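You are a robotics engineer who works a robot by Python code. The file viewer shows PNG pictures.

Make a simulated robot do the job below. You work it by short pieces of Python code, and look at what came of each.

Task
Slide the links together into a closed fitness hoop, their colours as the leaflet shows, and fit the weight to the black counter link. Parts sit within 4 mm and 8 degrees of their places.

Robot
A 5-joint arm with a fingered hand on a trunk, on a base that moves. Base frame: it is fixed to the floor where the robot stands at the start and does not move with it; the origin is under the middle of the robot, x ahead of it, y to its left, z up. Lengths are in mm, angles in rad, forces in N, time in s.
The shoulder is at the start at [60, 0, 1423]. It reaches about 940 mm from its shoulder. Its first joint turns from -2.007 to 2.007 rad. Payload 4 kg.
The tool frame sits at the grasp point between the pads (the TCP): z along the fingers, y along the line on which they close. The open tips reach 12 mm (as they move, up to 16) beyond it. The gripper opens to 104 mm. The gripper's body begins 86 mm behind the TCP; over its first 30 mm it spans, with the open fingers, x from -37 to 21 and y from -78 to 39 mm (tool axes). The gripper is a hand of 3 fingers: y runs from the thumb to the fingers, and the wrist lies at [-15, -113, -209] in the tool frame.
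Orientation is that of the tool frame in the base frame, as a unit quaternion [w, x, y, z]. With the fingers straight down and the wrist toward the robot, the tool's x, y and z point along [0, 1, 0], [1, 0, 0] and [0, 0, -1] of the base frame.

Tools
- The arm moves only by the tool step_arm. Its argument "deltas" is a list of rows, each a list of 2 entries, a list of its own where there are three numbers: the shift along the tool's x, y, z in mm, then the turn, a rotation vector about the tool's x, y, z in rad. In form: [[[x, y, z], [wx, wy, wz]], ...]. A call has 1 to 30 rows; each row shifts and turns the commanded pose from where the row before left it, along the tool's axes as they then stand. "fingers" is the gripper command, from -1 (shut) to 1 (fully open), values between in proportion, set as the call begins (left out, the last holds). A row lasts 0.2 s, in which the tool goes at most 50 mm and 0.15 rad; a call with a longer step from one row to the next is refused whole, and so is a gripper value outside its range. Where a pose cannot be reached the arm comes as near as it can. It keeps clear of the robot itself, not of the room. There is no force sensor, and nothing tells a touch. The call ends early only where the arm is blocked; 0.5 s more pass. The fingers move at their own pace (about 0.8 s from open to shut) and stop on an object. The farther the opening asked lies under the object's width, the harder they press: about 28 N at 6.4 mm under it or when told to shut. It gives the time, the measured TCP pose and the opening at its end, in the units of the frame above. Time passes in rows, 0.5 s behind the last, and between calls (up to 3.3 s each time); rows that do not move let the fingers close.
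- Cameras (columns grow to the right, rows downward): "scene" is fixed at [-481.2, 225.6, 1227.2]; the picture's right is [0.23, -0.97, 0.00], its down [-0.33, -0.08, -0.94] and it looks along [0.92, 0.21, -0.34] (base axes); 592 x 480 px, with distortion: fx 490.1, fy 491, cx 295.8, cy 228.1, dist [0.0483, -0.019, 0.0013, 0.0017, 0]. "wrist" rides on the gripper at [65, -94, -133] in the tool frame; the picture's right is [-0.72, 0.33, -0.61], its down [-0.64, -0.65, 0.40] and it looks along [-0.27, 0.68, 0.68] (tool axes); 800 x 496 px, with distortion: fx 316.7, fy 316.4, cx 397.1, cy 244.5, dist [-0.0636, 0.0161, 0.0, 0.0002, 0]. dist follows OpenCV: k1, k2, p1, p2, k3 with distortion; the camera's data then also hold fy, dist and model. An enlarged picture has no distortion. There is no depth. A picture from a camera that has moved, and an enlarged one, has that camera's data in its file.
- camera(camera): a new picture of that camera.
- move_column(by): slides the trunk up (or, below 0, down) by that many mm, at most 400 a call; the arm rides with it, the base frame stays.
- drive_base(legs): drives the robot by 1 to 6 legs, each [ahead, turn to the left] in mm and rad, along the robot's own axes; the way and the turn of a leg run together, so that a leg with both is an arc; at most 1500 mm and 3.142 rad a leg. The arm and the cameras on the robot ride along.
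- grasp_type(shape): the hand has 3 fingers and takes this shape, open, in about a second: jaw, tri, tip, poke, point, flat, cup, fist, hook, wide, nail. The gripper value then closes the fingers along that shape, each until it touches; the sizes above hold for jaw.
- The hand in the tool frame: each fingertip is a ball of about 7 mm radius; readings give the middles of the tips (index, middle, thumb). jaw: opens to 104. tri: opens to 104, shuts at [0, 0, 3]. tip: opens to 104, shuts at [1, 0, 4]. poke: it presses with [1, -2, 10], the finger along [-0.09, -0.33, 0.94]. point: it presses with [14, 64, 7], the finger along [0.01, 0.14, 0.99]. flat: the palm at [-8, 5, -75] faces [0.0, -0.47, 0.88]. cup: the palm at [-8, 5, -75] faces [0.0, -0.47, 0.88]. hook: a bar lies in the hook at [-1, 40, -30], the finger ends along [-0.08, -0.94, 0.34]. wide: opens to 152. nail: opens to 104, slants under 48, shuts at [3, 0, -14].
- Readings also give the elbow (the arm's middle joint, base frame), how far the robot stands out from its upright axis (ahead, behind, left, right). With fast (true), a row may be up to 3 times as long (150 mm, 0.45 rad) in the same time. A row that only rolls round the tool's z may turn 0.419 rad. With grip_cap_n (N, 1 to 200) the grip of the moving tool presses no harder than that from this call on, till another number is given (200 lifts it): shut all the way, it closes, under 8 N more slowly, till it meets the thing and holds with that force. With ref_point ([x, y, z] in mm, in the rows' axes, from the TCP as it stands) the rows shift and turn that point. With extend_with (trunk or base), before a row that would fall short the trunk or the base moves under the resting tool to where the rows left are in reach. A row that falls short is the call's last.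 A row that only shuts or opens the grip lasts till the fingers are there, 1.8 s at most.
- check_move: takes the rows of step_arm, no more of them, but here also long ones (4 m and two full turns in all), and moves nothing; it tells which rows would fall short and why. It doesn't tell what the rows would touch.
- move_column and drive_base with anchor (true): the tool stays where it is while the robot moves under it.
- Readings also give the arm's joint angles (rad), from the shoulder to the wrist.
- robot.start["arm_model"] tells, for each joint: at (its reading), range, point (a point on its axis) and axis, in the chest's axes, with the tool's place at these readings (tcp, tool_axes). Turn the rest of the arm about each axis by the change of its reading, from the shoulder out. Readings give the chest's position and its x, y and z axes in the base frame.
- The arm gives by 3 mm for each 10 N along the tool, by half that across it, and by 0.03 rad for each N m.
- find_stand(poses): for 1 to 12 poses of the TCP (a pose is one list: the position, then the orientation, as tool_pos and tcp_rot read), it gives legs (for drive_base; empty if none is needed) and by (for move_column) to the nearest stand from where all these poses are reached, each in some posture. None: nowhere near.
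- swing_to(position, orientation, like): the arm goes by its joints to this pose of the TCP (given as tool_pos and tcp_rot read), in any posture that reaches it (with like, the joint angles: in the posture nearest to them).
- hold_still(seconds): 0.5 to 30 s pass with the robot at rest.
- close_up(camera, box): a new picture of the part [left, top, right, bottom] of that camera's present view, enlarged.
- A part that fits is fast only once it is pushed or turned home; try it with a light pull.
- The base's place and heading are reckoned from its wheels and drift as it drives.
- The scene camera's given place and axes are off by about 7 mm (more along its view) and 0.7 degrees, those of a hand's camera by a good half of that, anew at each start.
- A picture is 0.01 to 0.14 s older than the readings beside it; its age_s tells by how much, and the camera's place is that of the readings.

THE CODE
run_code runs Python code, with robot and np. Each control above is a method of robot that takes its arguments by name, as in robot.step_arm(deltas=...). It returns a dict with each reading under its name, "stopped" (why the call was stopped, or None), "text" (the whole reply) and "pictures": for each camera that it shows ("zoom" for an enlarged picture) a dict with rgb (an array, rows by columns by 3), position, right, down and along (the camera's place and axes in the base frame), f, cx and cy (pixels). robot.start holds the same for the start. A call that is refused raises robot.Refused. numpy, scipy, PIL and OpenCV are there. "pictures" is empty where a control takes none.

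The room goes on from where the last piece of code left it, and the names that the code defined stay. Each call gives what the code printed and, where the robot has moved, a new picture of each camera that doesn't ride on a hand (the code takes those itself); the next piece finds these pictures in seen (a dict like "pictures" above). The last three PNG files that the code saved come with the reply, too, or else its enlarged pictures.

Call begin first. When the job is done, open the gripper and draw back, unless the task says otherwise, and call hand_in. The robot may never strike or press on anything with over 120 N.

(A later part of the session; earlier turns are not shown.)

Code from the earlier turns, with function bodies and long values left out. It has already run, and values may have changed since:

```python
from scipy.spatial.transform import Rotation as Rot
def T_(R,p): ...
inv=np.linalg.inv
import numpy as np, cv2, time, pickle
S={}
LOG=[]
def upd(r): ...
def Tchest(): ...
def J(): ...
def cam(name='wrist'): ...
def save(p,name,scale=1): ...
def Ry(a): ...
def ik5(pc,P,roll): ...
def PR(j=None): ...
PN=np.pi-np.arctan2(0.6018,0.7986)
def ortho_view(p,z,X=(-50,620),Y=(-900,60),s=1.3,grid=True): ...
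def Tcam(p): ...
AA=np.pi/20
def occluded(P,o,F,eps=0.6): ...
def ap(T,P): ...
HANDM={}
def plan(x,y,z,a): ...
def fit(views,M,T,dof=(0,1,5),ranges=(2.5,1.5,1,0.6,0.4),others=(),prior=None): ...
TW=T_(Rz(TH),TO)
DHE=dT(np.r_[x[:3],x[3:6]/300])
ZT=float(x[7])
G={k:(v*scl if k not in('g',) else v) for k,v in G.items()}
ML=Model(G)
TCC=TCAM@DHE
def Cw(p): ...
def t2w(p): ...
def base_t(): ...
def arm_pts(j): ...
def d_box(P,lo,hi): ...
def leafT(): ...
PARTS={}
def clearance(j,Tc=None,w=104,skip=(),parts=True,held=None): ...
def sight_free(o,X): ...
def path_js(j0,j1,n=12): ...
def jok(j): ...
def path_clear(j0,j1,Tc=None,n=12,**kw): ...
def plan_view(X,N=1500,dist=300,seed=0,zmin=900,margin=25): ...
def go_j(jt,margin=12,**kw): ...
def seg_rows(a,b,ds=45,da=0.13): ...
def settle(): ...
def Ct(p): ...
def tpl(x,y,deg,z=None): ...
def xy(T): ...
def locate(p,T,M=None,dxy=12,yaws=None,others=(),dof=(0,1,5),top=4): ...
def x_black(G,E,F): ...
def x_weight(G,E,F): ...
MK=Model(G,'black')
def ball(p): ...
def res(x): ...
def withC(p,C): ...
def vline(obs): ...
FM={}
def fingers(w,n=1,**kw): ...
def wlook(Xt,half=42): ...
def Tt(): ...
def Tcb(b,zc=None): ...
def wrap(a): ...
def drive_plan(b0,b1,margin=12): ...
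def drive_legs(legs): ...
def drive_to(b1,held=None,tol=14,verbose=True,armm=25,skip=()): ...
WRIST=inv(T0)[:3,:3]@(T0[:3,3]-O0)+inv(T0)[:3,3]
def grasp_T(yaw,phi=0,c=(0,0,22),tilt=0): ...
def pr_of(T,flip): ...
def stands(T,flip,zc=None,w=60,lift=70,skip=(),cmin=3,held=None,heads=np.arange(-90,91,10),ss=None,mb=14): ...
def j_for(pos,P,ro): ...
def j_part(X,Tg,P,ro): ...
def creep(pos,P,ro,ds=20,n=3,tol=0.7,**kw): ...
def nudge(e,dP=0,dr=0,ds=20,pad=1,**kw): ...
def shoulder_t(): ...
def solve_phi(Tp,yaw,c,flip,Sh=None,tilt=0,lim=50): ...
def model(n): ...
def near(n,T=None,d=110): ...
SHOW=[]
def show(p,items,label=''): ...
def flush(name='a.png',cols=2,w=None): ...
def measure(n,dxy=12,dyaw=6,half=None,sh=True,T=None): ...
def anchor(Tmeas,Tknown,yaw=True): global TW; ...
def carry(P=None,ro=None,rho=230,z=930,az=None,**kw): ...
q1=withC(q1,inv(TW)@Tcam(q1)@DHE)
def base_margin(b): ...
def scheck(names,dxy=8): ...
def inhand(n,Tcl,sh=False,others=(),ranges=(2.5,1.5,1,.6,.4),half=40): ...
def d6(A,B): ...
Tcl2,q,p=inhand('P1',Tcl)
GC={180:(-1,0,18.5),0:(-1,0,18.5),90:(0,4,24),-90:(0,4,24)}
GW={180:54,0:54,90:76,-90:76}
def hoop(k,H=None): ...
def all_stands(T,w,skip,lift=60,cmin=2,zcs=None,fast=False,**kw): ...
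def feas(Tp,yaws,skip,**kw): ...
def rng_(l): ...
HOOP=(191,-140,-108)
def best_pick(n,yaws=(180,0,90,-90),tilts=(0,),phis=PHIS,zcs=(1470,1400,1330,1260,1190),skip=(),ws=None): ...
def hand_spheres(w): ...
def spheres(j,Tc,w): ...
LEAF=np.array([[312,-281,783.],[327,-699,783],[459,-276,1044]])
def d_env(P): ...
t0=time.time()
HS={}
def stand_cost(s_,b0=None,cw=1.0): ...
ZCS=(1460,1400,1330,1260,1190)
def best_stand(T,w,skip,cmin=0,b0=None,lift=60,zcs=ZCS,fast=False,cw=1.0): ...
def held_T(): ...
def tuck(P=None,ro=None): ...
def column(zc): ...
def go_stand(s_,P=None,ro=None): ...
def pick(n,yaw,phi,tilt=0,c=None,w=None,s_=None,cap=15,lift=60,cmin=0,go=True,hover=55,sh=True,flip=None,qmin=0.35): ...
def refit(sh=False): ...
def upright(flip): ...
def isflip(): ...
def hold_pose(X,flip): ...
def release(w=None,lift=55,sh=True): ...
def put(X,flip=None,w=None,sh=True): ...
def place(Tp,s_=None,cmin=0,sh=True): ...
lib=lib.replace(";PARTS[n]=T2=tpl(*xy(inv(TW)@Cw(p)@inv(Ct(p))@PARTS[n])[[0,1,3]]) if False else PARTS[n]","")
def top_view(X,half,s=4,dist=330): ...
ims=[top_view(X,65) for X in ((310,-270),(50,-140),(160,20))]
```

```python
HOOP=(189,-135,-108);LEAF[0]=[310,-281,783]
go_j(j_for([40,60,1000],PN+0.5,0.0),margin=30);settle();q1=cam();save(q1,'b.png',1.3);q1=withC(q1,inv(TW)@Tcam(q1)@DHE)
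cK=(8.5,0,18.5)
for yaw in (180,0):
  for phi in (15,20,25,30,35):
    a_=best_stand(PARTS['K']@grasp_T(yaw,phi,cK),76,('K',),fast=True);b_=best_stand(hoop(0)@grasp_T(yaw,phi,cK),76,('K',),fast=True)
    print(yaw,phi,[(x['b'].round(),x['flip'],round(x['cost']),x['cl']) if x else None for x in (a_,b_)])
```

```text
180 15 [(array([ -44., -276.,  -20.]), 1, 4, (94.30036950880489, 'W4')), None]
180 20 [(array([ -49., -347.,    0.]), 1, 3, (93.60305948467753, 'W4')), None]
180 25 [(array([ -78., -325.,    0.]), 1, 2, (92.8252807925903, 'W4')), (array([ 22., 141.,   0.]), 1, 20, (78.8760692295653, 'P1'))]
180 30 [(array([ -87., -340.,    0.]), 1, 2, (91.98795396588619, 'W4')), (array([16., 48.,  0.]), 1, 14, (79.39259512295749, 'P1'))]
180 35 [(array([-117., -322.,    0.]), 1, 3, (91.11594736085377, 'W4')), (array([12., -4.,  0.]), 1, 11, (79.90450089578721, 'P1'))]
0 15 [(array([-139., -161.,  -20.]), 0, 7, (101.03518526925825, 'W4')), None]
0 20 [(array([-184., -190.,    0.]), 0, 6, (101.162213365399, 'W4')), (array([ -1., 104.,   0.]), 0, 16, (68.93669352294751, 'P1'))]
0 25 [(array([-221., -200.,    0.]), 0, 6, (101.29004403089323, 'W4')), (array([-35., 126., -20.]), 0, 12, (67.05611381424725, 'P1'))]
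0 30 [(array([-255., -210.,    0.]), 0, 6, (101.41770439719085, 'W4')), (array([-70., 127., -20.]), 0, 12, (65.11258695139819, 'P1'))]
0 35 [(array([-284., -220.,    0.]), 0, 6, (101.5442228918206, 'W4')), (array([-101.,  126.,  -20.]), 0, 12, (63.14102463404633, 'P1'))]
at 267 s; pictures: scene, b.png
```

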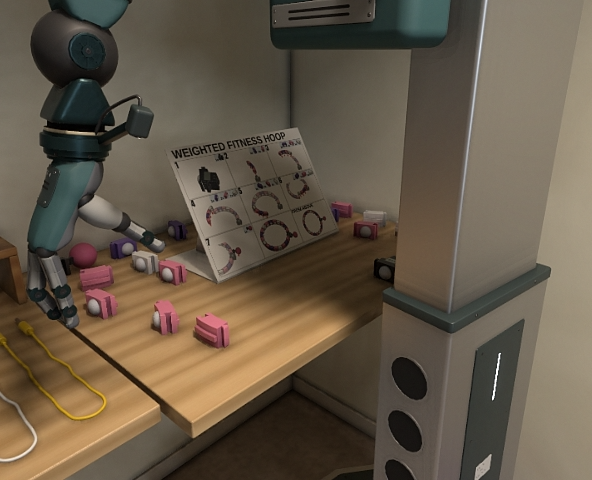

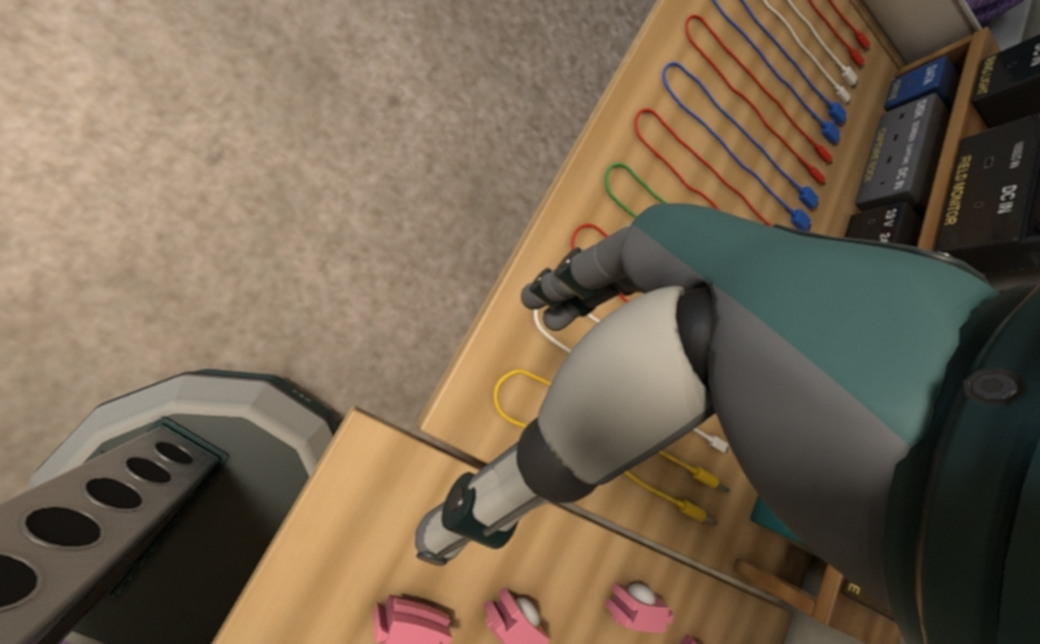

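```python
OUT=np.array([(-40,y) for y in np.linspace(-142,142,15)]+[(x,y) for x in np.linspace(-200,-40,9) for y in (-142,142)])
def base_margin(b):
    x,y,h=b;c,s=np.cos(np.radians(h)),np.sin(np.radians(h))
    X=x+OUT[:,0]*c-OUT[:,1]*s;Y=y+OUT[:,0]*s+OUT[:,1]*c
    d=np.minimum(np.maximum(15-X,Y-10),72-X).min()
    return min(d,y+392,x+640,480-y)
fingers(4)
for X in ((205,27),(205,-25)):
    go_j(j_for([X[0],X[1],ZT+60],PN,0));creep([X[0],X[1],ZT+18],PN,0,n=2);zs=[]
    for k in range(6):
        nudge([0,0,-2],pad=2);zs.append(round(Tt()[2,3]-ZT,1))
    print(X,zs,S['fingertips']);nudge([0,0,50])
```

```text
(205, 27) [np.float64(15.9), np.float64(15.4), np.float64(13.3), np.float64(11.4), np.float64(11.2), np.float64(10.9)] [[5.5, 7.7, 4.3], [-10.7, 8.5, 3.7], [0.8, -9.9, 1.2]]
(205, -25) [np.float64(17.7), np.float64(16.7), np.float64(13.0), np.float64(10.3), np.float64(10.0), np.float64(11.0)] [[5.9, 9.0, 4.7], [-10.7, 8.5, 3.7], [0.4, -10.6, 4.0]]
at 289 s; pictures: scene
```

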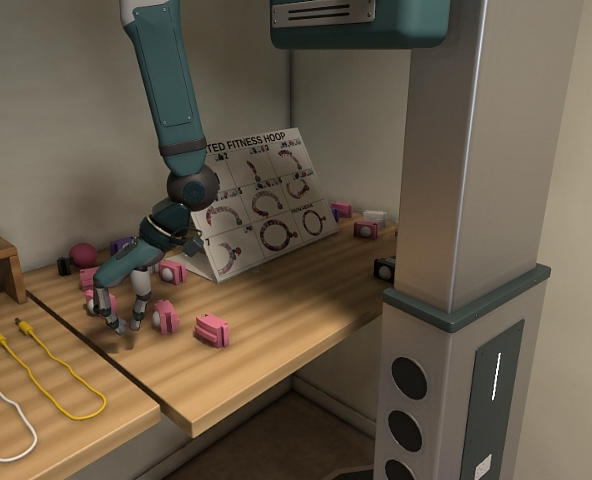

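```python
t0=time.time()
pick('K',180,33,c=cK,w=78);flush();print(time.time()-t0)
```

```text
pick K stand [ -97. -341.    0.] zc 1400 flip 1 s 400 clear (91.03228690789496, 'W4')
base [ -98.438 -339.653    0.887] asked [ -96.798 -340.652    0.   ] margin 52
 seen off by [-0.1  0.4 -0.3] 0.78
 phi 34.1 clear (90.83744928349708, 'W4')
 closed 53.5 moved [ 0.8 -0.9 -2.  -0.3  1.1 -2.7] 0.74
 lifted 52.8 slip [ 1.2  1.1  0.9 -0.1 -0.5  0.5] 0.77
48.38539242744446
at 314 s; pictures: scene, a.png
```

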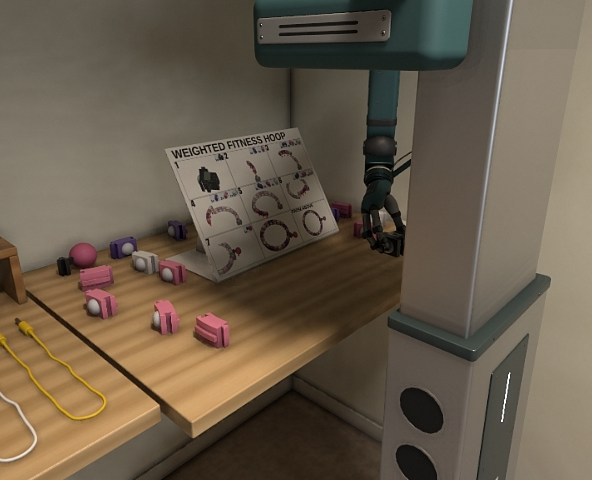

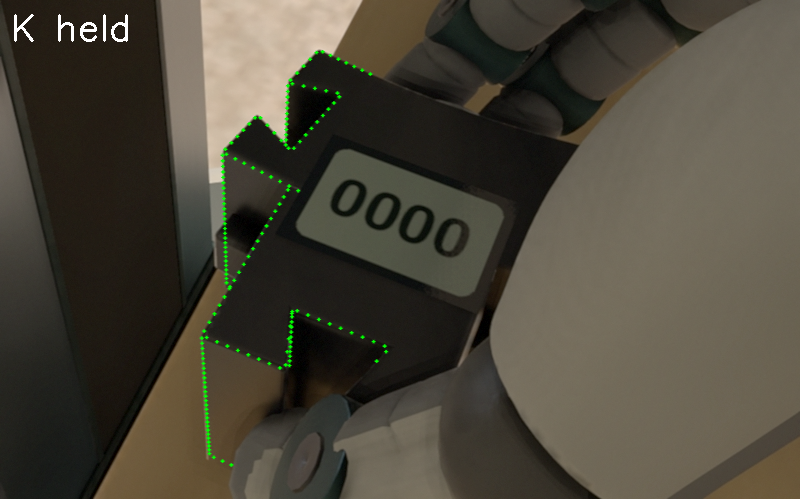

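```python
lib=r'''
def vis_frac(n,C=None,hand=None):
    C=Tt()@TCC if C is None else C;M=model(n);Tco=inv(C)@PARTS[n];Pc=ap(Tco,M.P[::4])
    if Pc[:,2].min()<30: return 0
    x=Pc[:,0]/Pc[:,2];y=Pc[:,1]/Pc[:,2];r2=x*x+y*y;g=1-0.0636*r2+0.0161*r2*r2
    u=316.7*x*g+397.1;v=316.4*y*g+244.5;ok=(u>8)&(u<792)&(v>8)&(v<488)&(r2<1.6)
    m=HANDM[hand or min(FM,key=lambda w:abs(w-S['grip_width']))]
    ok&=m[np.clip(v,0,495).astype(int),np.clip(u,0,799).astype(int)]==0
    if HS: ok&=~occluded(ap(inv(HS['Tcl']),Pc),inv(HS['Tcl'])[:3,3],model(HS['n']).F)
    if not sight_free(C[:3,3],PARTS[n][:3,3]+[0,0,15]): return 0
    return ok.mean()
def held_other(p): return [(model(HS['n']),Ct(p)@HS['Tcl'])] if HS else []
def meas2(n,dxy=8,dyaw=3,sh=False,dof=(0,1,5),half=None):
    T=PARTS[n];p=wlook(T[:3,3]+[0,0,20],half or 36+dxy*0.7)
    T2,q=locate(p,T,model(n),dxy=dxy,yaws=np.radians(np.arange(-dyaw,dyaw+.1,3)),others=near(n,T)+held_other(p),top=2,dof=dof)
    if sh: show(p,[(model(n),T2)]+held_other(p),n)
    return T2,q,p
def reanchor(names=None,dxy=10):
    C=Tt()@TCC;c=[]
    for n in (names or PARTS):
        if n=='WT': continue
        f=vis_frac(n,C);d=np.linalg.norm(PARTS[n][:3,3]-C[:3,3])
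        if f>0.6 and d<520: c.append((d/f**2,n))
    for _,n in sorted(c)[:3]:
        T2,q,p=meas2(n,dxy=dxy);e=xy(T2)-xy(PARTS[n]);e[3]=wrap(e[3])
        if q['q']>0.5 and abs(e[3])<1.5:
            print(' anchored on',n,e[[0,1,3]].round(1),q['q']);anchor(T2,PARTS[n]);return True
        print(' no anchor on',n,e[[0,1,3]].round(1),q['q'])
    print(' no anchor');return False
def yaw_at(X,b,flip):
    P,ro=upright(flip);Tg=inv(held_T());Tc=Tcb(b);pos=np.array(X,float)
    for it in range(6):
        j=ik5(ap(inv(Tc),pos[None])[0],P,float(np.clip(ro,-2.99,2.99)))
        if not jok(j): return None
        T=Tc@arm_pts(j)[3]@inv(Tg);pos=pos+np.array(X)-T[:3,3]
    return xy(T)[3]
def fix_yaw(Tp,flip,tol=1.2):
    X=Tp[:3,3]+[0,0,30];want=xy(Tp)[3]
    for it in range(3):
        b=base_t();e=wrap(yaw_at(X,b,flip)-want);print(' yaw off by %.1f'%e)
        if abs(e)<tol: return
        best=None
        for dh in (0,-4,4,-8,8,-13,13,-20,20,-30,30):
            for d in (0,-4,4,-7,7,-11,11,-16,16,-23,23,-32,32,-45,45,-60,60):
                h=np.radians(b[2]+dh);b1=np.array([b[0]+d*np.cos(h),b[1]+d*np.sin(h),b[2]+dh])
                if min(base_margin(b1),base_margin([b[0],b[1],b[2]+dh]))<min(12,base_margin(b)): continue
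                y=yaw_at(X,b1,flip)
                if y is None: continue
                cost=abs(wrap(y-want))*10+abs(dh)*.3+abs(d)*.08
                if best is None or cost<best[0]: best=(cost,dh,d,b1)
        if best[1]==0 and best[2]==0: return
        ok=all(clearance(J(),Tcb(b+(best[3]-b)*s),w=S['grip_width'],held=held_T())[0]>6 for s in (.25,.5,.75,1))
        if not ok: tuck()
        drive_legs([[0,best[1]],[best[2],0]])
def place(Tp,s_=None,cmin=0,sh=True,tol=2.0):
    s_=s_ or best_stand(Tp@inv(held_T()),HS['w'],(),cmin=cmin);flip=s_['flip']
    print('place stand',s_['b'].round(),'zc',s_['zc'],'flip',flip,'s',s_['s'],'clear',s_['cl'])
    go_stand(s_,s_['P'],s_['ro'])
    go_j(hold_pose([Tp[0,3],Tp[1,3],ZT+60],flip)[0],held=held_T(),margin=8);settle();refit();reanchor()
    fix_yaw(Tp,flip,tol)
    return put(Tp[:2,3],flip,sh=sh)
'''
open('lib11.py','w').write(lib); exec(lib)
t0=time.time();place(hoop(0),tol=1.2);print(xy(hoop(0)),time.time()-t0);flush()
```

```text
place stand [  6.  16. -10.] zc 1400 flip 1 s 475 clear (76.37413331107138, 'P1')
base [ -4.422  19.898 -10.747] asked [  5.61  16.06 -10.  ] margin 55
 anchored on P1 [ 7.6 -1.6  0.2] 0.83
 yaw off by 3.4
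 yaw off by -0.9
 released K [ 139.2 -292.6 -108.2] shift [ 0.  -1.7 -0. ] 0.91
[ 138.52  -290.362  781.295 -108.   ] 65.02459931373596
at 342 s; pictures: scene, a.png
```

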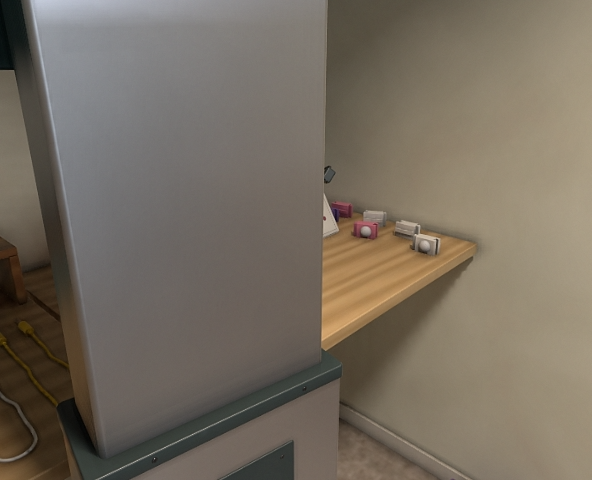

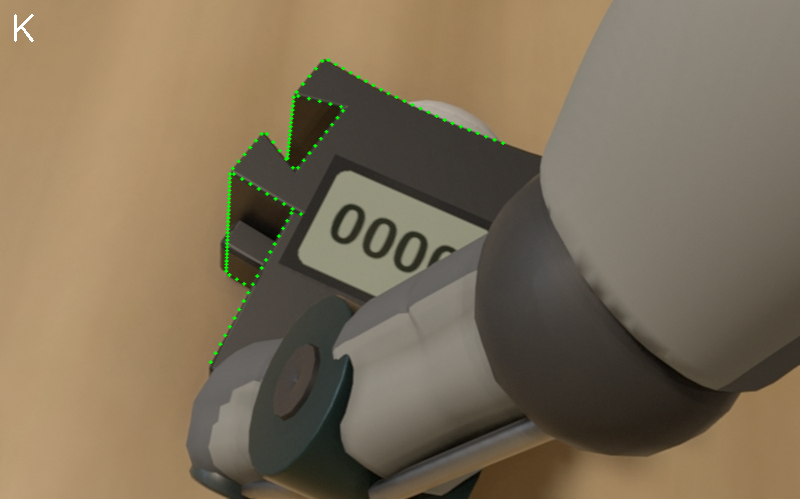

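```python
lib=r'''
def JT(): return plan(-G['Rm'],0,0,AA)@plan(G['Rm'],0,0,0)
def JG(): return plan(-G['Rm'],0,0,-AA)@plan(G['Rm'],0,0,0)
CH=['K']
def after(Tprev,dyaw=0,gap=0.0):
    return Tprev@JT()@plan(0,4+gap,0,np.radians(dyaw))@plan(0,-4,0,0)@inv(JG())
def joint_err(Tprev,Tnew,zp=None,zn=0):
    """groove of the new link relative to the tenon of the one before: radial, along, height, yaw"""
    zp=G['H'] if zp is None else zp
    D=inv(Tprev@JT()@plan(0,4,zp,0))@Tnew@JG()@plan(0,4,zn,0)
    return np.r_[D[:3,3],np.degrees(Rot.from_matrix(D[:3,:3]).as_rotvec())[[2,0,1]]]
def steer(k,lim=1.5):
    """bend at this joint that leads the chain back onto the planned circle"""
    Tp=PARTS[CH[-1]];best=None
    for d in np.arange(-lim,lim+.01,.25):
        T=after(Tp,d,0.4);c=0
        for m in range(3):
            D=inv(hoop(k+m))@T;c+=D[0,3]**2*0.3+(np.degrees(np.arctan2(D[1,0],D[0,0]))-np.degrees(D[1,3]/G['Rm']))**2*0.5;T=after(T,0,0.4)
        c+=d*d
        if best is None or c<best[0]: best=(c,d)
    return best[1]
def both(prev,sh=False,first=False,label=''):
    n=HS['n'];C=Tt()@TCC;Th=C@HS['Tcl'];X=((Th@JG())[:3,3]+[0,0,18]+PARTS[prev][:3,3]+[0,0,20])/2
    p=wlook(X,46+max(0,Th[2,3]-ZT)*0.3);C=Ct(p)
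    oth=[(model(k),inv(C)@PARTS[k]) for k in (prev,)]
    Tcl,qh=fit([(p,np.eye(4))],model(n),HS['Tcl'],dof=range(6),ranges=(2,1.2,.7,.4),others=oth)
    slip=d6(HS['Tcl'],Tcl)
    if qh['q']>0.3: HS['Tcl']=Tcl
    oth=near(prev)+[(model(n),C@Tcl)];Tp=PARTS[prev]
    if first: Tp,q=locate(p,Tp,model(prev),dxy=5,yaws=np.radians([-3,0,3]),others=oth,top=2)
    Tp,qp=fit([(p,C)],model(prev),Tp,dof=(0,1,2,5),ranges=(2,1.2,.7,.4),others=oth)
    if sh: show(p,[(model(n),C@Tcl),(model(prev),Tp)],label)
    return C@Tcl,Tp,qh,qp,slip,p
def approach(k,s_=None,cmin=-3):
    prev=CH[-1];Tp=after(PARTS[prev],steer(k),0.4)
    s_=s_ or best_stand(Tp@inv(held_T()),HS['w']-8,(prev,),cmin=cmin);flip=s_['flip']
    print('insert stand',s_['b'].round(),'zc',s_['zc'],'flip',flip,'s',s_['s'],'clear',s_['cl'],'steer',steer(k))
    go_stand(s_,s_['P'],s_['ro'])
    for it in range(2):
        go_j(hold_pose([Tp[0,3],Tp[1,3],ZT+65],flip)[0],held=held_T(),margin=8);settle();refit()
        reanchor([prev]) or reanchor()
        b=base_t();fix_yaw(Tp,flip,1.0)
        if np.abs(b-base_t()).max()<0.5: break
    return flip
def align(flip,gap=0.7,h=4.0,sh=True,tol=0.3):
    prev=CH[-1];Tp=after(PARTS[prev],0,gap)
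    j,P,ro,T=hold_pose([Tp[0,3],Tp[1,3],ZT+G['H']+h+4],flip);creep(T[:3,3],P,ro,n=1)
    for it in range(7):
        Th,Tv,qh,qp,slip,p=both(prev,first=it==0);e=joint_err(Tv,Th)
        print('  joint',e.round(2),qh['q'],qh['n'],qp['q'],qp['n'])
        if min(qh['q'],qp['q'])<0.3 or qp['n']<40: show(p,[(model(HS['n']),Th),(model(prev),Tv)],'?');raise RuntimeError('poor fit')
        d=np.array([0,gap,h])-e[:3];P0,r0=PR();P,ro=upright(flip);ro=float(np.clip(ro,-2.99,2.99))
        if np.abs(d[:2]).max()<tol and abs(d[2])<2 and np.abs(e[4:]).max()<0.9: break
        dw=(Tv@JT())[:3,:3]@d
        if np.abs(e[4:]).max()>0.5:
            j=j_part(Th[:3,3]+dw,inv(held_T()),P,ro);pos=(inv(TW)@Tchest()@arm_pts(j)[3])[:3,3];nudge(pos-Tt()[:3,3],P-P0,ro-r0)
        else: nudge(dw)
    if sh: show(p,[(model(HS['n']),Th),(model(prev),Tv)],'aligned')
    return e
'''
open('lib12.py','w').write(lib); exec(lib)
t0=time.time()
for phi in (20,25,30,35):
    a_=best_stand(PARTS['P3']@grasp_T(180,phi,GC[180]),54,('P3',),fast=True);b_=best_stand(hoop(1)@grasp_T(180,phi,GC[180]),46,('K',),fast=True)
    print(phi,[(x['b'].round(),x['zc'],x['flip'],round(x['cost']),x['cl']) if x else None for x in (a_,b_)])
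    a_=best_stand(PARTS['P1']@grasp_T(180,phi,GC[180]),54,('P1',),fast=True);print('  P1',[(x['b'].round(),x['zc'],x['flip'],round(x['cost']),x['cl']) if x else None for x in (a_,)])
```

```text
20 [None, (array([ 4., 54.,  0.]), 1400, 1, 2, (86.95930830120255, 'leaf'))]
  P1 [(array([-98., 176.,   0.]), 1400, 0, 7, (53.72047602097504, 'P2'))]
25 [None, (array([ 1., -1.,  0.]), 1400, 1, 1, (73.92907250880657, 'leaf'))]
  P1 [(array([-152.,  201.,    0.]), 1400, 0, 7, (53.86413008657402, 'P2'))]
30 [(array([ 25., 315.,   0.]), 1190, 1, 15, (51.46580747286444, 'P4')), (array([-13., -19.,   0.]), 1400, 1, 1, (60.61069717910266, 'strut'))]
  P1 [(array([-185.,  189.,    0.]), 1400, 0, 7, (54.012446086443546, 'P2'))]
35 [(array([ 39., 261.,   0.]), 1260, 1, 11, (44.68972991632228, 'P4')), (array([-23., -37.,   0.]), 1400, 1, 2, (42.845981456596036, 'leaf'))]
  P1 [(array([-214.,  178.,    0.]), 1400, 0, 7, (54.164296956450585, 'P2'))]
at 342 s; pictures: none, as the robot has not moved
```

```python
t0=time.time()
pick('P1',180,22);flip=approach(1);e=align(flip);flush();print(time.time()-t0)
```

```text
pick P1 stand [-121.  190.    0.] zc 1400 flip 0 s 250 clear (53.7773074808753, 'P2')
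base [-119.806  189.808    1.097] asked [-121.406  189.699    0.   ] margin 172
 seen off by [ 3.4  4.7 -0.7] 0.83
 phi 23.3 clear (53.81449838381276, 'P2')
 closed 34.1 moved [ 1.8  0.7  0.3  0.4 -1.1  0.6] 0.77
 lifted 32.5 slip [ 0.5 -0.3 -1.   0.9 -0.1 -1.4] 0.74
insert stand [-16.  29.   0.] zc 1400 flip 1 s 505 clear (73.63426332856977, 'leaf') steer 1.0
base [-17.78   25.823   1.203] asked [-16.227  28.618   0.   ] margin 70
 anchored on K [-0.7 -1.6  0.7] 0.69
 yaw off by -2.1
 yaw off by -0.1
 anchored on K [-1.1  0.1 -0. ] 0.68
 yaw off by 1.0
  joint [-0.98  0.53  8.43  1.99  0.32  0.04] 0.85 109 0.7 302
  joint [-0.04  0.14  4.47  2.15 -0.03 -0.02] 0.89 113 0.69 287
  joint [ 0.81  1.29  4.3   2.07  0.14 -0.07] 0.87 109 0.7 289
  joint [ 0.21  0.65  2.95  2.03  0.12 -0.03] 0.85 107 0.7 287
111.35117149353027
at 393 s; pictures: scene, a.png
```

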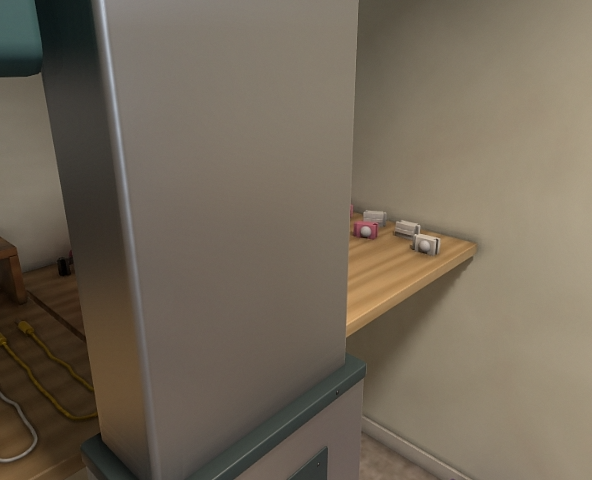

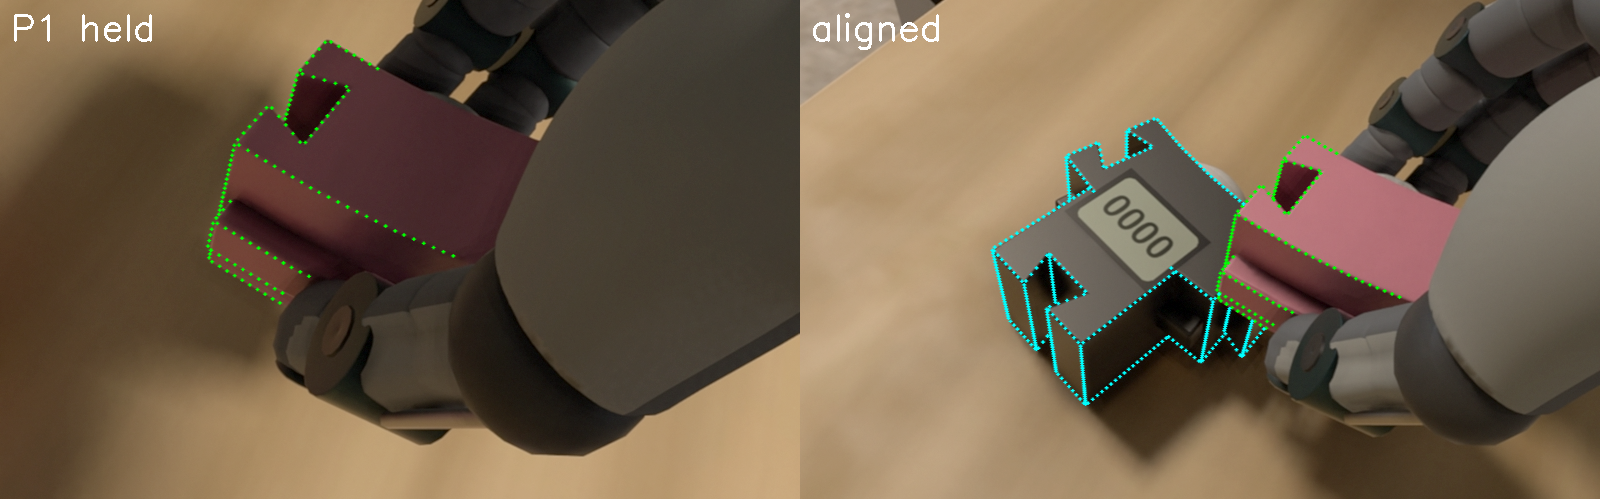

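```python
fz=np.zeros((496,800),np.uint8);cv2.fillPoly(fz,[np.array([(340,300),(380,200),(470,170),(488,222),(462,240),(440,262),(420,292),(410,305)])],255)
thumbbase=np.zeros((496,800),np.uint8);cv2.fillPoly(thumbbase,[np.array([(412,325),(417,300),(430,275),(452,250),(490,225),(520,220),(540,320),(450,375)])],255)
for w in FM: HANDM['T%d'%w]=(HANDM[w]&~fz)|cv2.dilate(thumbbase,np.ones((5,5),np.uint8))
def heldpic(p):
    q=dict(p);q['hand']='T%d'%p['hand'];return q
src=open('lib12.py').read().replace("fit([(p,np.eye(4))],model(n),HS['Tcl']","fit([(heldpic(p),np.eye(4))],model(n),HS['Tcl']").replace("CH=['K']\n","")
open('lib12.py','w').write(src);exec(src)
def inhand(n,Tcl,sh=False,others=(),ranges=(2.5,1.5,1,.6,.4),half=40):
    C=Tt()@TCC;p=heldpic(wlook((C@Tcl)[:3,3]+[0,0,18],half))
    T,q=fit([(p,np.eye(4))],model(n),Tcl,dof=range(6),ranges=ranges,others=others)
    if sh: show(p,[(model(n),Ct(p)@T)],n+' held')
    return T,q,p
for dz in (0,-5,-5,-10,-10):
    if dz: nudge([0,0,dz],ds=2.5)
    Th,Tv,qh,qp,slip,p=both('K',sh=dz in(0,) );e=joint_err(Tv,Th);print(dz,'joint',e.round(2),'slip',slip.round(1),'prev moved',(xy(Tv)-xy(PARTS['K'])).round(1),qh['q'],qp['q'],S['grip_width'])
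    if np.abs(slip[3:]).max()>2.5 or np.abs(slip[:3]).max()>1.5: break
show(p,[(ML,Th),(MK,Tv)]);flush()
```

```text
0 joint [0.23 0.82 3.13 1.99 0.3  0.12] slip [ 0.1  0.1  0.2  0.2  0.1 -0. ] prev moved [-0.1  0.   0.  -0. ] 0.87 0.7 33.8
-5 joint [ 0.12  0.04  0.92  1.65 -4.68 -0.14] slip [ 0.3  0.4  0.  -4.9  0.6 -0.2] prev moved [-0.7  0.2 -0.3  0.2] 0.84 0.69 34.1
at 394 s; pictures: scene, a.png
```

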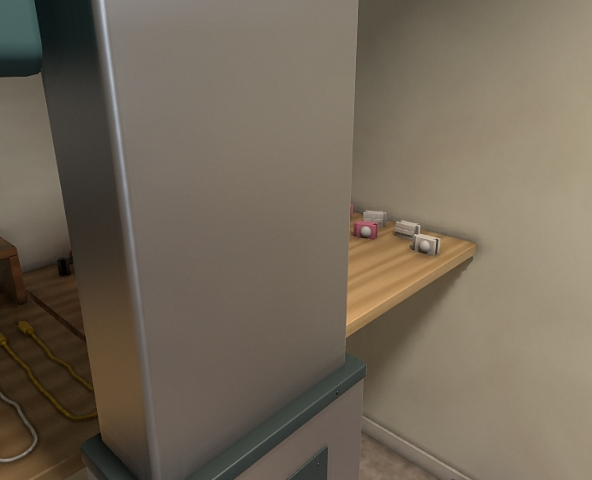

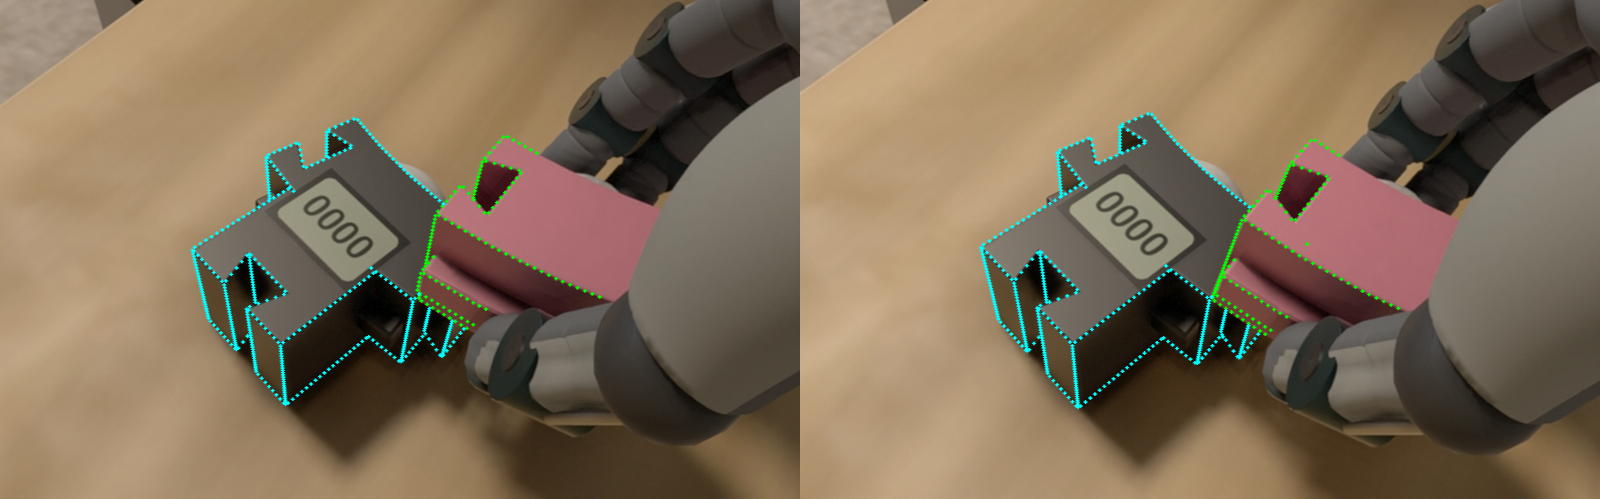

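```python
def relevel(X,cap=25):
    P,ro=PR();T=Tt();Th=T@held_T();off=T[:3,3]-Th[:3,3]
    nudge([0,0,max(0,ZT+48-Th[2,3])],ds=10)
    creep(np.array([X[0],X[1],ZT+48])+off,P,ro,n=1);creep(np.array([X[0],X[1],ZT+6])+off,P,ro,n=1)
    nudge([0,0,ZT-0.8-(Tt()@held_T())[2,3]],ds=3);d,q=refit();print(' on table',d.round(1),q['q'],(Tt()@held_T())[:3,2])
    fingers(44);fingers(0,grip_cap_n=cap)
    p=heldpic(wlook((Tt()@held_T())[:3,3]+[0,0,18],40));T0_=tpl(*xy(Tt()@held_T())[[0,1,3]]);T3,q=locate(p,T0_,model(HS['n']),dxy=4,yaws=np.radians([-3,0,3]));HS['Tcl']=inv(Ct(p))@T3;refit()
    print(' regripped',S['grip_width'],(Tt()@held_T())[:3,2],xy(Tt()@held_T()))
    nudge([0,0,52],ds=15);d,q=refit();print(' lifted',d.round(1),q['q'],S['grip_width'],(Tt()@held_T())[:3,2])
relevel((215,-265))
Tp=after(PARTS['K'],0,1.5);fix_yaw(Tp,flip,1.0)
e=align(flip,gap=1.6);flush()
```

```text
on table [-0.3 -1.3  0.6  5.8 -0.7 -0.4] 0.92 [-0.016 -0.002  1.   ]
 regripped 37.3 [-0.012  0.004  1.   ] [ 217.079 -262.603  782.609  -82.323]
 lifted [-0.2  0.3 -0.2  0.7  0.8  0.6] 0.89 33.2 [-0.022 -0.012  1.   ]
 yaw off by 0.2
  joint [-2.13  0.38  7.01  0.37  0.59  0.45] 0.87 121 0.71 305
  joint [ 0.31  2.12  5.   -0.86  0.3  -0.69] 0.86 120 0.7 297
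  joint [-0.26  1.13  4.09 -0.35 -0.83  0.22] 0.87 122 0.71 298
  joint [ 0.16  2.23  4.5  -0.15  0.8  -0.08] 0.86 120 0.69 289
  joint [-0.42  2.17  4.61 -2.2   0.13 -0.64] 0.83 118 0.72 305
  joint [ 0.85  0.38  3.83 -3.24 -0.09 -0.28] 0.85 124 0.69 282
  joint [ 0.29  1.53  3.34 -2.39 -0.57 -0.33] 0.86 122 0.7 289
at 407 s; pictures: scene, a.png
```

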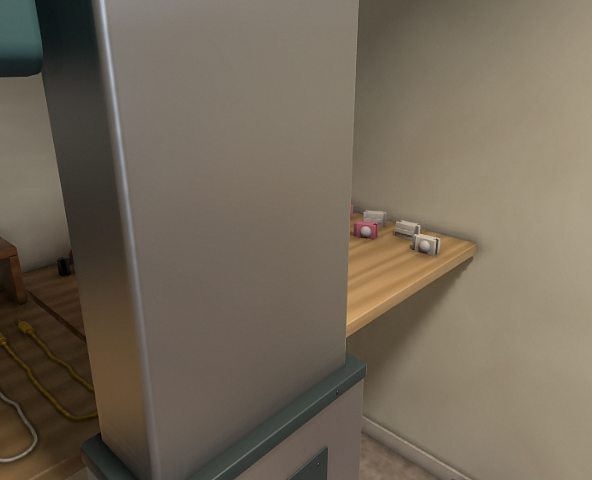

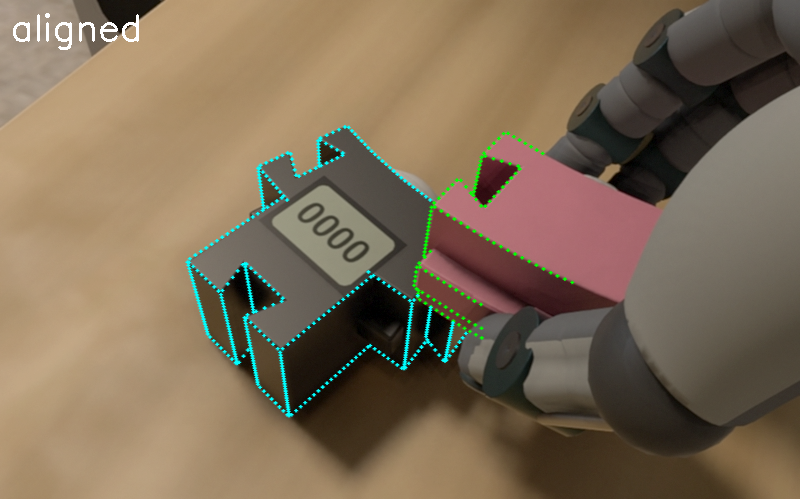

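```python
for k in range(4):
    upd(robot.hold_still(seconds=1.0));Th,Tv,qh,qp,slip,p=both('K');print(joint_err(Tv,Th).round(2),slip.round(2),S['grip_width'],ap(inv(held_T()),np.array(S['fingertips'])).round(1).tolist())
for l in LOG[-16:]: print(l['time_s'],l['grip_width'],l['fingertips'],l['joint angles'])
```

```text
[ 0.43  2.52  2.98 -1.13 -0.31  0.48] [ 0.07  0.74 -0.31  0.37  0.76  1.26] 31.4 [[-26.6, -9.3, 19.5], [-28.0, 5.6, 11.1], [20.6, -1.5, 16.4]]
[ 0.43  2.44  2.93 -1.1  -0.35  0.47] [ 0.   -0.01  0.01 -0.05 -0.    0.04] 31.4 [[-26.6, -9.3, 19.5], [-28.0, 5.7, 11.1], [20.6, -1.5, 16.4]]
[ 0.5   2.12  3.09 -0.39 -1.87  0.07] [-0.28  0.23 -0.41 -1.56 -0.18  0.7 ] 31.2 [[-27.4, -9.7, 18.0], [-27.7, 6.0, 11.7], [20.8, -1.9, 16.7]]
[ 0.48  2.16  3.06 -0.47 -1.78  0.07] [ 0.03  0.03  0.04  0.1  -0.01 -0.07] 31.2 [[-27.4, -9.8, 18.0], [-27.8, 5.9, 11.7], [20.8, -1.9, 16.7]]
397.1 34.1 [[7.1, 22.2, 4.1], [-11.4, 22.6, 2.5], [0.5, -26.5, 3.9]] [0.915, 1.747, 0.0, 1.028, 0.0, 1.138, -2.48]
398.2 34.1 [[7.1, 22.2, 4.1], [-11.4, 22.6, 2.5], [0.5, -26.5, 3.9]] [0.915, 1.773, 0.0, 0.997, 0.0, 1.143, -2.482]
399.3 44.0 [[5.8, 27.9, 4.3], [-10.7, 29.2, 3.2], [0.7, -31.1, 2.7]] [0.915, 1.775, 0.0, 0.993, 0.0, 1.143, -2.482]
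400.2 37.3 [[6.0, 23.8, 4.6], [-11.1, 25.2, 4.0], [-0.1, -25.1, 1.7]] [0.915, 1.775, 0.0, 0.993, 0.0, 1.143, -2.482]
401.7 33.2 [[6.8, 23.1, 4.0], [-10.8, 24.4, 3.9], [0.9, -25.2, 2.9]] [0.916, 1.599, 0.0, 1.211, 0.0, 1.101, -2.482]
403.0 32.4 [[6.8, 23.1, 4.0], [-10.8, 24.4, 3.9], [0.9, -25.2, 2.9]] [1.038, 1.67, 0.0, 1.059, 0.0, 1.189, -2.454]
403.5 32.4 [[6.6, 24.4, 3.8], [-10.8, 24.4, 3.9], [0.9, -25.2, 2.9]] [1.037, 1.684, 0.0, 1.03, 0.0, 1.201, -2.433]
404.0 32.4 [[6.6, 24.4, 3.8], [-10.8, 24.4, 3.9], [0.9, -25.2, 2.9]] [1.037, 1.705, 0.0, 0.995, 0.0, 1.236, -2.436]
404.5 32.4 [[6.6, 24.4, 3.8], [-10.8, 24.4, 3.9], [0.9, -25.2, 2.9]] [1.037, 1.688, 0.0, 1.026, 0.0, 1.206, -2.452]
405.1 31.8 [[6.0, 24.4, 4.0], [-10.8, 24.4, 3.9], [0.5, -25.3, 3.0]] [1.035, 1.696, 0.0, 1.011, 0.0, 1.22, -2.436]
405.8 31.9 [[6.0, 24.4, 4.0], [-10.8, 24.4, 3.9], [2.1, -25.4, 2.8]] [1.04, 1.71, 0.0, 0.986, 0.0, 1.241, -2.445]
406.7 31.9 [[6.0, 24.4, 4.0], [-10.8, 24.4, 3.9], [2.1, -25.4, 2.8]] [1.037, 1.712, 0.0, 0.983, 0.0, 1.243, -2.443]
407.7 31.4 [[6.4, 23.4, 3.2], [-10.8, 24.4, 3.9], [-0.8, -24.0, 2.6]] [1.037, 1.712, 0.0, 0.983, 0.0, 1.243, -2.443]
408.7 31.4 [[6.4, 23.4, 3.2], [-10.8, 24.4, 3.9], [-0.8, -24.0, 2.6]] [1.037, 1.712, 0.0, 0.983, 0.0, 1.243, -2.443]
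409.7 31.2 [[6.1, 24.3, 5.0], [-10.8, 24.4, 3.9], [-0.8, -24.0, 2.6]] [1.037, 1.712, 0.0, 0.983, 0.0, 1.243, -2.443]
410.7 31.2 [[6.1, 24.3, 5.0], [-10.8, 24.4, 3.9], [-0.8, -24.0, 2.6]] [1.037, 1.712, 0.0, 0.983, 0.0, 1.243, -2.443]
at 411 s; pictures: scene, 460_zoom.png, 462_zoom.png, 464_zoom.png
```

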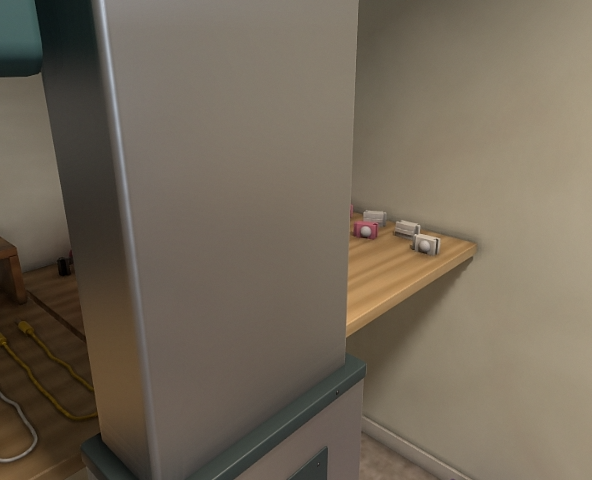

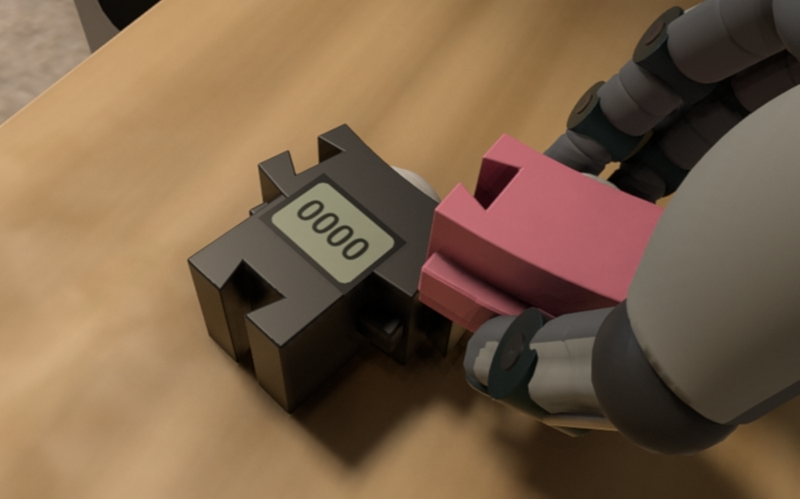

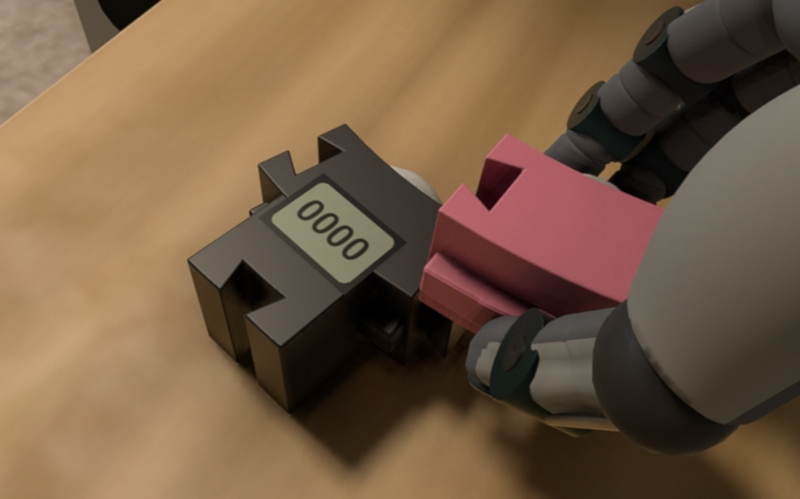

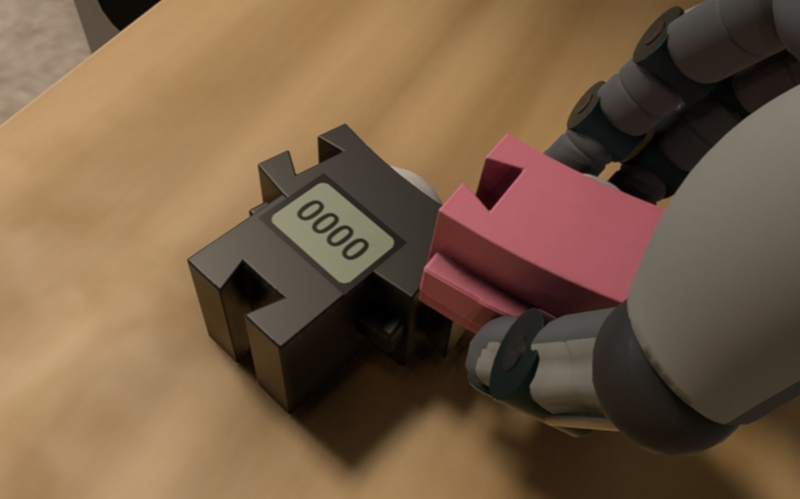

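```python
fingers(0,grip_cap_n=14);upd(robot.hold_still(seconds=1.5))
e=align(flip,gap=1.6,sh=False)
for dz in (-5,-5,-10,-10):
    nudge([0,0,dz],ds=2.5)
    Th,Tv,qh,qp,slip,p=both('K');e=joint_err(Tv,Th);print(dz,'joint',e.round(2),'slip',slip.round(1),'prev moved',(xy(Tv)-xy(PARTS['K'])).round(1),qh['q'],qp['q'],S['grip_width'])
    if np.abs(slip[3:]).max()>2.5 or np.abs(slip[:3]).max()>1.5: break
show(p,[(ML,Th),(MK,Tv)]);flush()
```

```text
joint [-0.26  1.78  7.52 -0.43  0.28 -0.12] 0.87 126 0.7 291
  joint [ 0.09  1.99  4.22 -0.33  0.18 -0.1 ] 0.88 126 0.69 284
  joint [-0.37  1.04  3.8  -0.14  0.01 -0.09] 0.87 125 0.69 289
  joint [-0.34  2.42  3.29  1.89 -0.59  0.39] 0.84 117 0.68 282
  joint [-0.1   2.22  3.3   1.28  0.87  0.06] 0.87 124 0.71 295
  joint [ 0.32  1.77  4.44 -0.33  0.07 -0.46] 0.88 126 0.7 296
  joint [-0.37  0.97  4.33 -0.38  0.18 -0.4 ] 0.88 129 0.7 294
-5 joint [-0.1   1.65 -2.07 -0.45 -0.02 -0.38] slip [-0.   0.  -0.  -0.1 -0.  -0.1] prev moved [-0.7  0.4 -0.   0.2] 0.88 0.72 33.8
-5 joint [-0.1   1.37 -7.3  -0.01 -0.37 -0.48] slip [-0.  -0.1 -0.1 -0.4 -0.   0.2] prev moved [ 0.3 -0.3  0.1  0. ] 0.89 0.72 33.8
-10 joint [ -0.16   0.58 -16.47  -0.46  -0.26  -0.51] slip [-0.   0.  -0.   0.1  0.  -0. ] prev moved [ 1.  -0.  -0.   0.4] 0.9 0.71 33.8
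-10 joint [  0.18   0.17 -25.5    0.5   -1.28  -0.38] slip [-0.3 -0.  -0.4 -1.1  0.3  1.2] prev moved [ 0.9  0.2 -1.3  0.7] 0.91 0.69 33.8
at 423 s; pictures: scene, a.png
```

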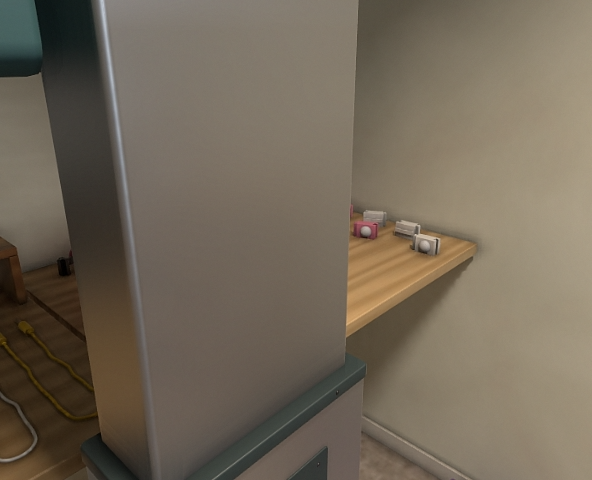

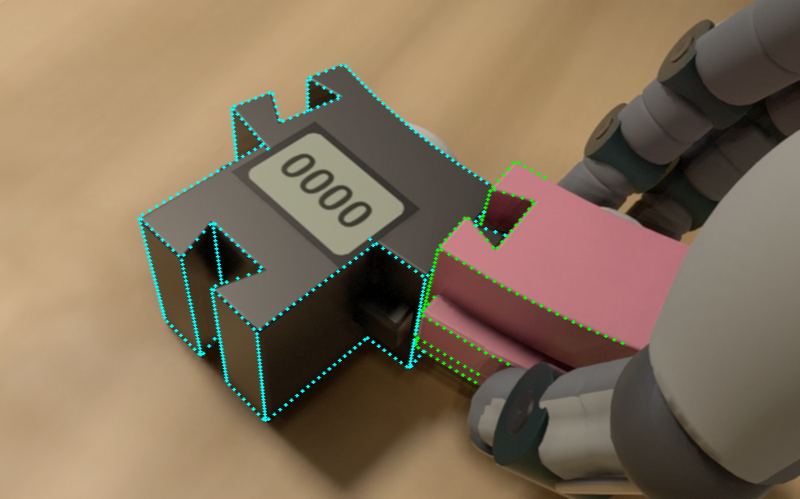

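```python
for dz in (-4,-4,-3,-1.5):
    nudge([0,0,dz],ds=2)
    Th,Tv,qh,qp,slip,p=both('K');e=joint_err(Tv,Th);print(dz,'joint',e.round(2),'slip',slip.round(1),'prev moved',(xy(Tv)-xy(PARTS['K'])).round(1),qh['q'],qp['q'],S['grip_width'],'z',round(Th[2,3]-ZT,1))
    if np.abs(slip[3:]).max()>2.5 or np.abs(slip[:3]).max()>1.5: break
show(p,[(ML,Th),(MK,Tv)]);SHOW.append(cv2.resize(p['rgb'],(800,499)));flush()
```

```text
-4 joint [  0.08   0.8  -30.     0.81  -0.84  -0.27] slip [-0.   0.1  0.   0.5  0.1 -0.3] prev moved [ 0.7 -0.6  0.1  0. ] 0.9 0.69 33.8 z 6.2
-4 joint [  0.7    0.35 -33.85   0.23  -1.11  -0.41] slip [ 0.  -0.1  0.  -0.2 -0.1  0.1] prev moved [ 1.3 -0.2 -0.7  0.8] 0.89 0.71 33.8 z 1.5
-3 joint [  0.39   0.5  -35.72   0.74   0.07   0.13] slip [-0.2 -0.2  0.2  1.1  0.4  0.1] prev moved [ 1.8 -0.2 -0.1  0.4] 0.9 0.7 33.8 z 0.7
-1.5 joint [  0.98   2.15 -35.29   0.53   0.51   0.26] slip [-0.  -0.   0.4  0.5 -0.  -0.6] prev moved [ 1.2  0.2 -1.4  0.1] 0.87 0.42 34.2 z 0.0
at 426 s; pictures: scene, a.png
```

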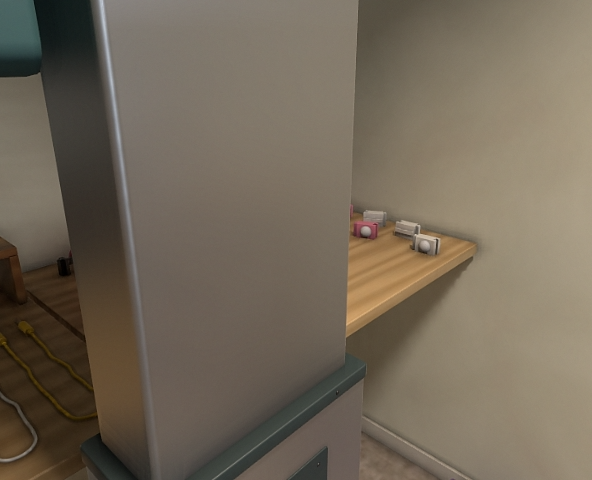

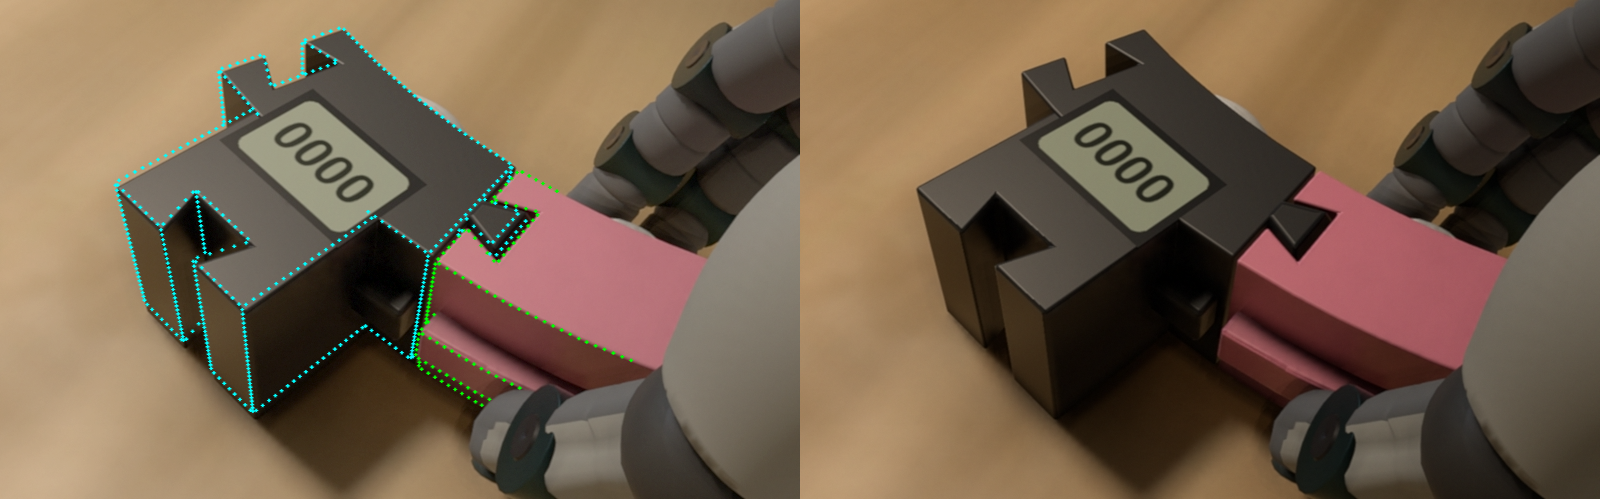

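```python
def both6(prev):
    Th,Tv,qh,qp,slip,p=both(prev,first=True);Tv,qp=fit([(p,Ct(p))],model(prev),Tv,dof=range(6),others=[(model(HS['n']),Th)]);return Th,Tv,qh,qp,slip,p
Th,Tv,qh,qp,slip,p=both6('K');print(joint_err(Tv,Th).round(2),xy(Tv),qp);PARTS['K']=tpl(*xy(Tv)[[0,1,3]])
for dz in (4,4):
    nudge([0,0,dz],ds=2);Th,Tv,qh,qp,slip,p=both6('K');print(joint_err(Tv,Th).round(2),'black',xy(Tv),Tv[:3,2],'pink',xy(Th),slip.round(1),qp['q'])
show(p,[(ML,Th),(MK,Tv)]);flush()
```

```text
[ -0.5    0.07 -36.98   0.79  -0.32   0.71] [ 142.286 -294.115  781.131 -108.499] {'q': 0.75, 'rms': 0.119, 'n': 304}
[ -0.54  -0.52 -35.53   0.54  -1.17   0.32] black [ 141.746 -293.44   780.661 -108.144] [-0.013  0.011  1.   ] pink [ 191.777 -300.724  781.946  -89.602] [ 0.3  0.2 -0.4 -1.  -0.3  0.1] 0.76
[ -0.44  -0.48 -32.19   0.47  -1.52   0.31] black [ 142.186 -293.506  780.651 -107.792] [-0.012  0.011  1.   ] pink [ 192.245 -300.585  785.099  -89.327] [-0.1  0.  -0.1 -0.4  0.1  0.3] 0.78
at 427 s; pictures: scene, a.png
```

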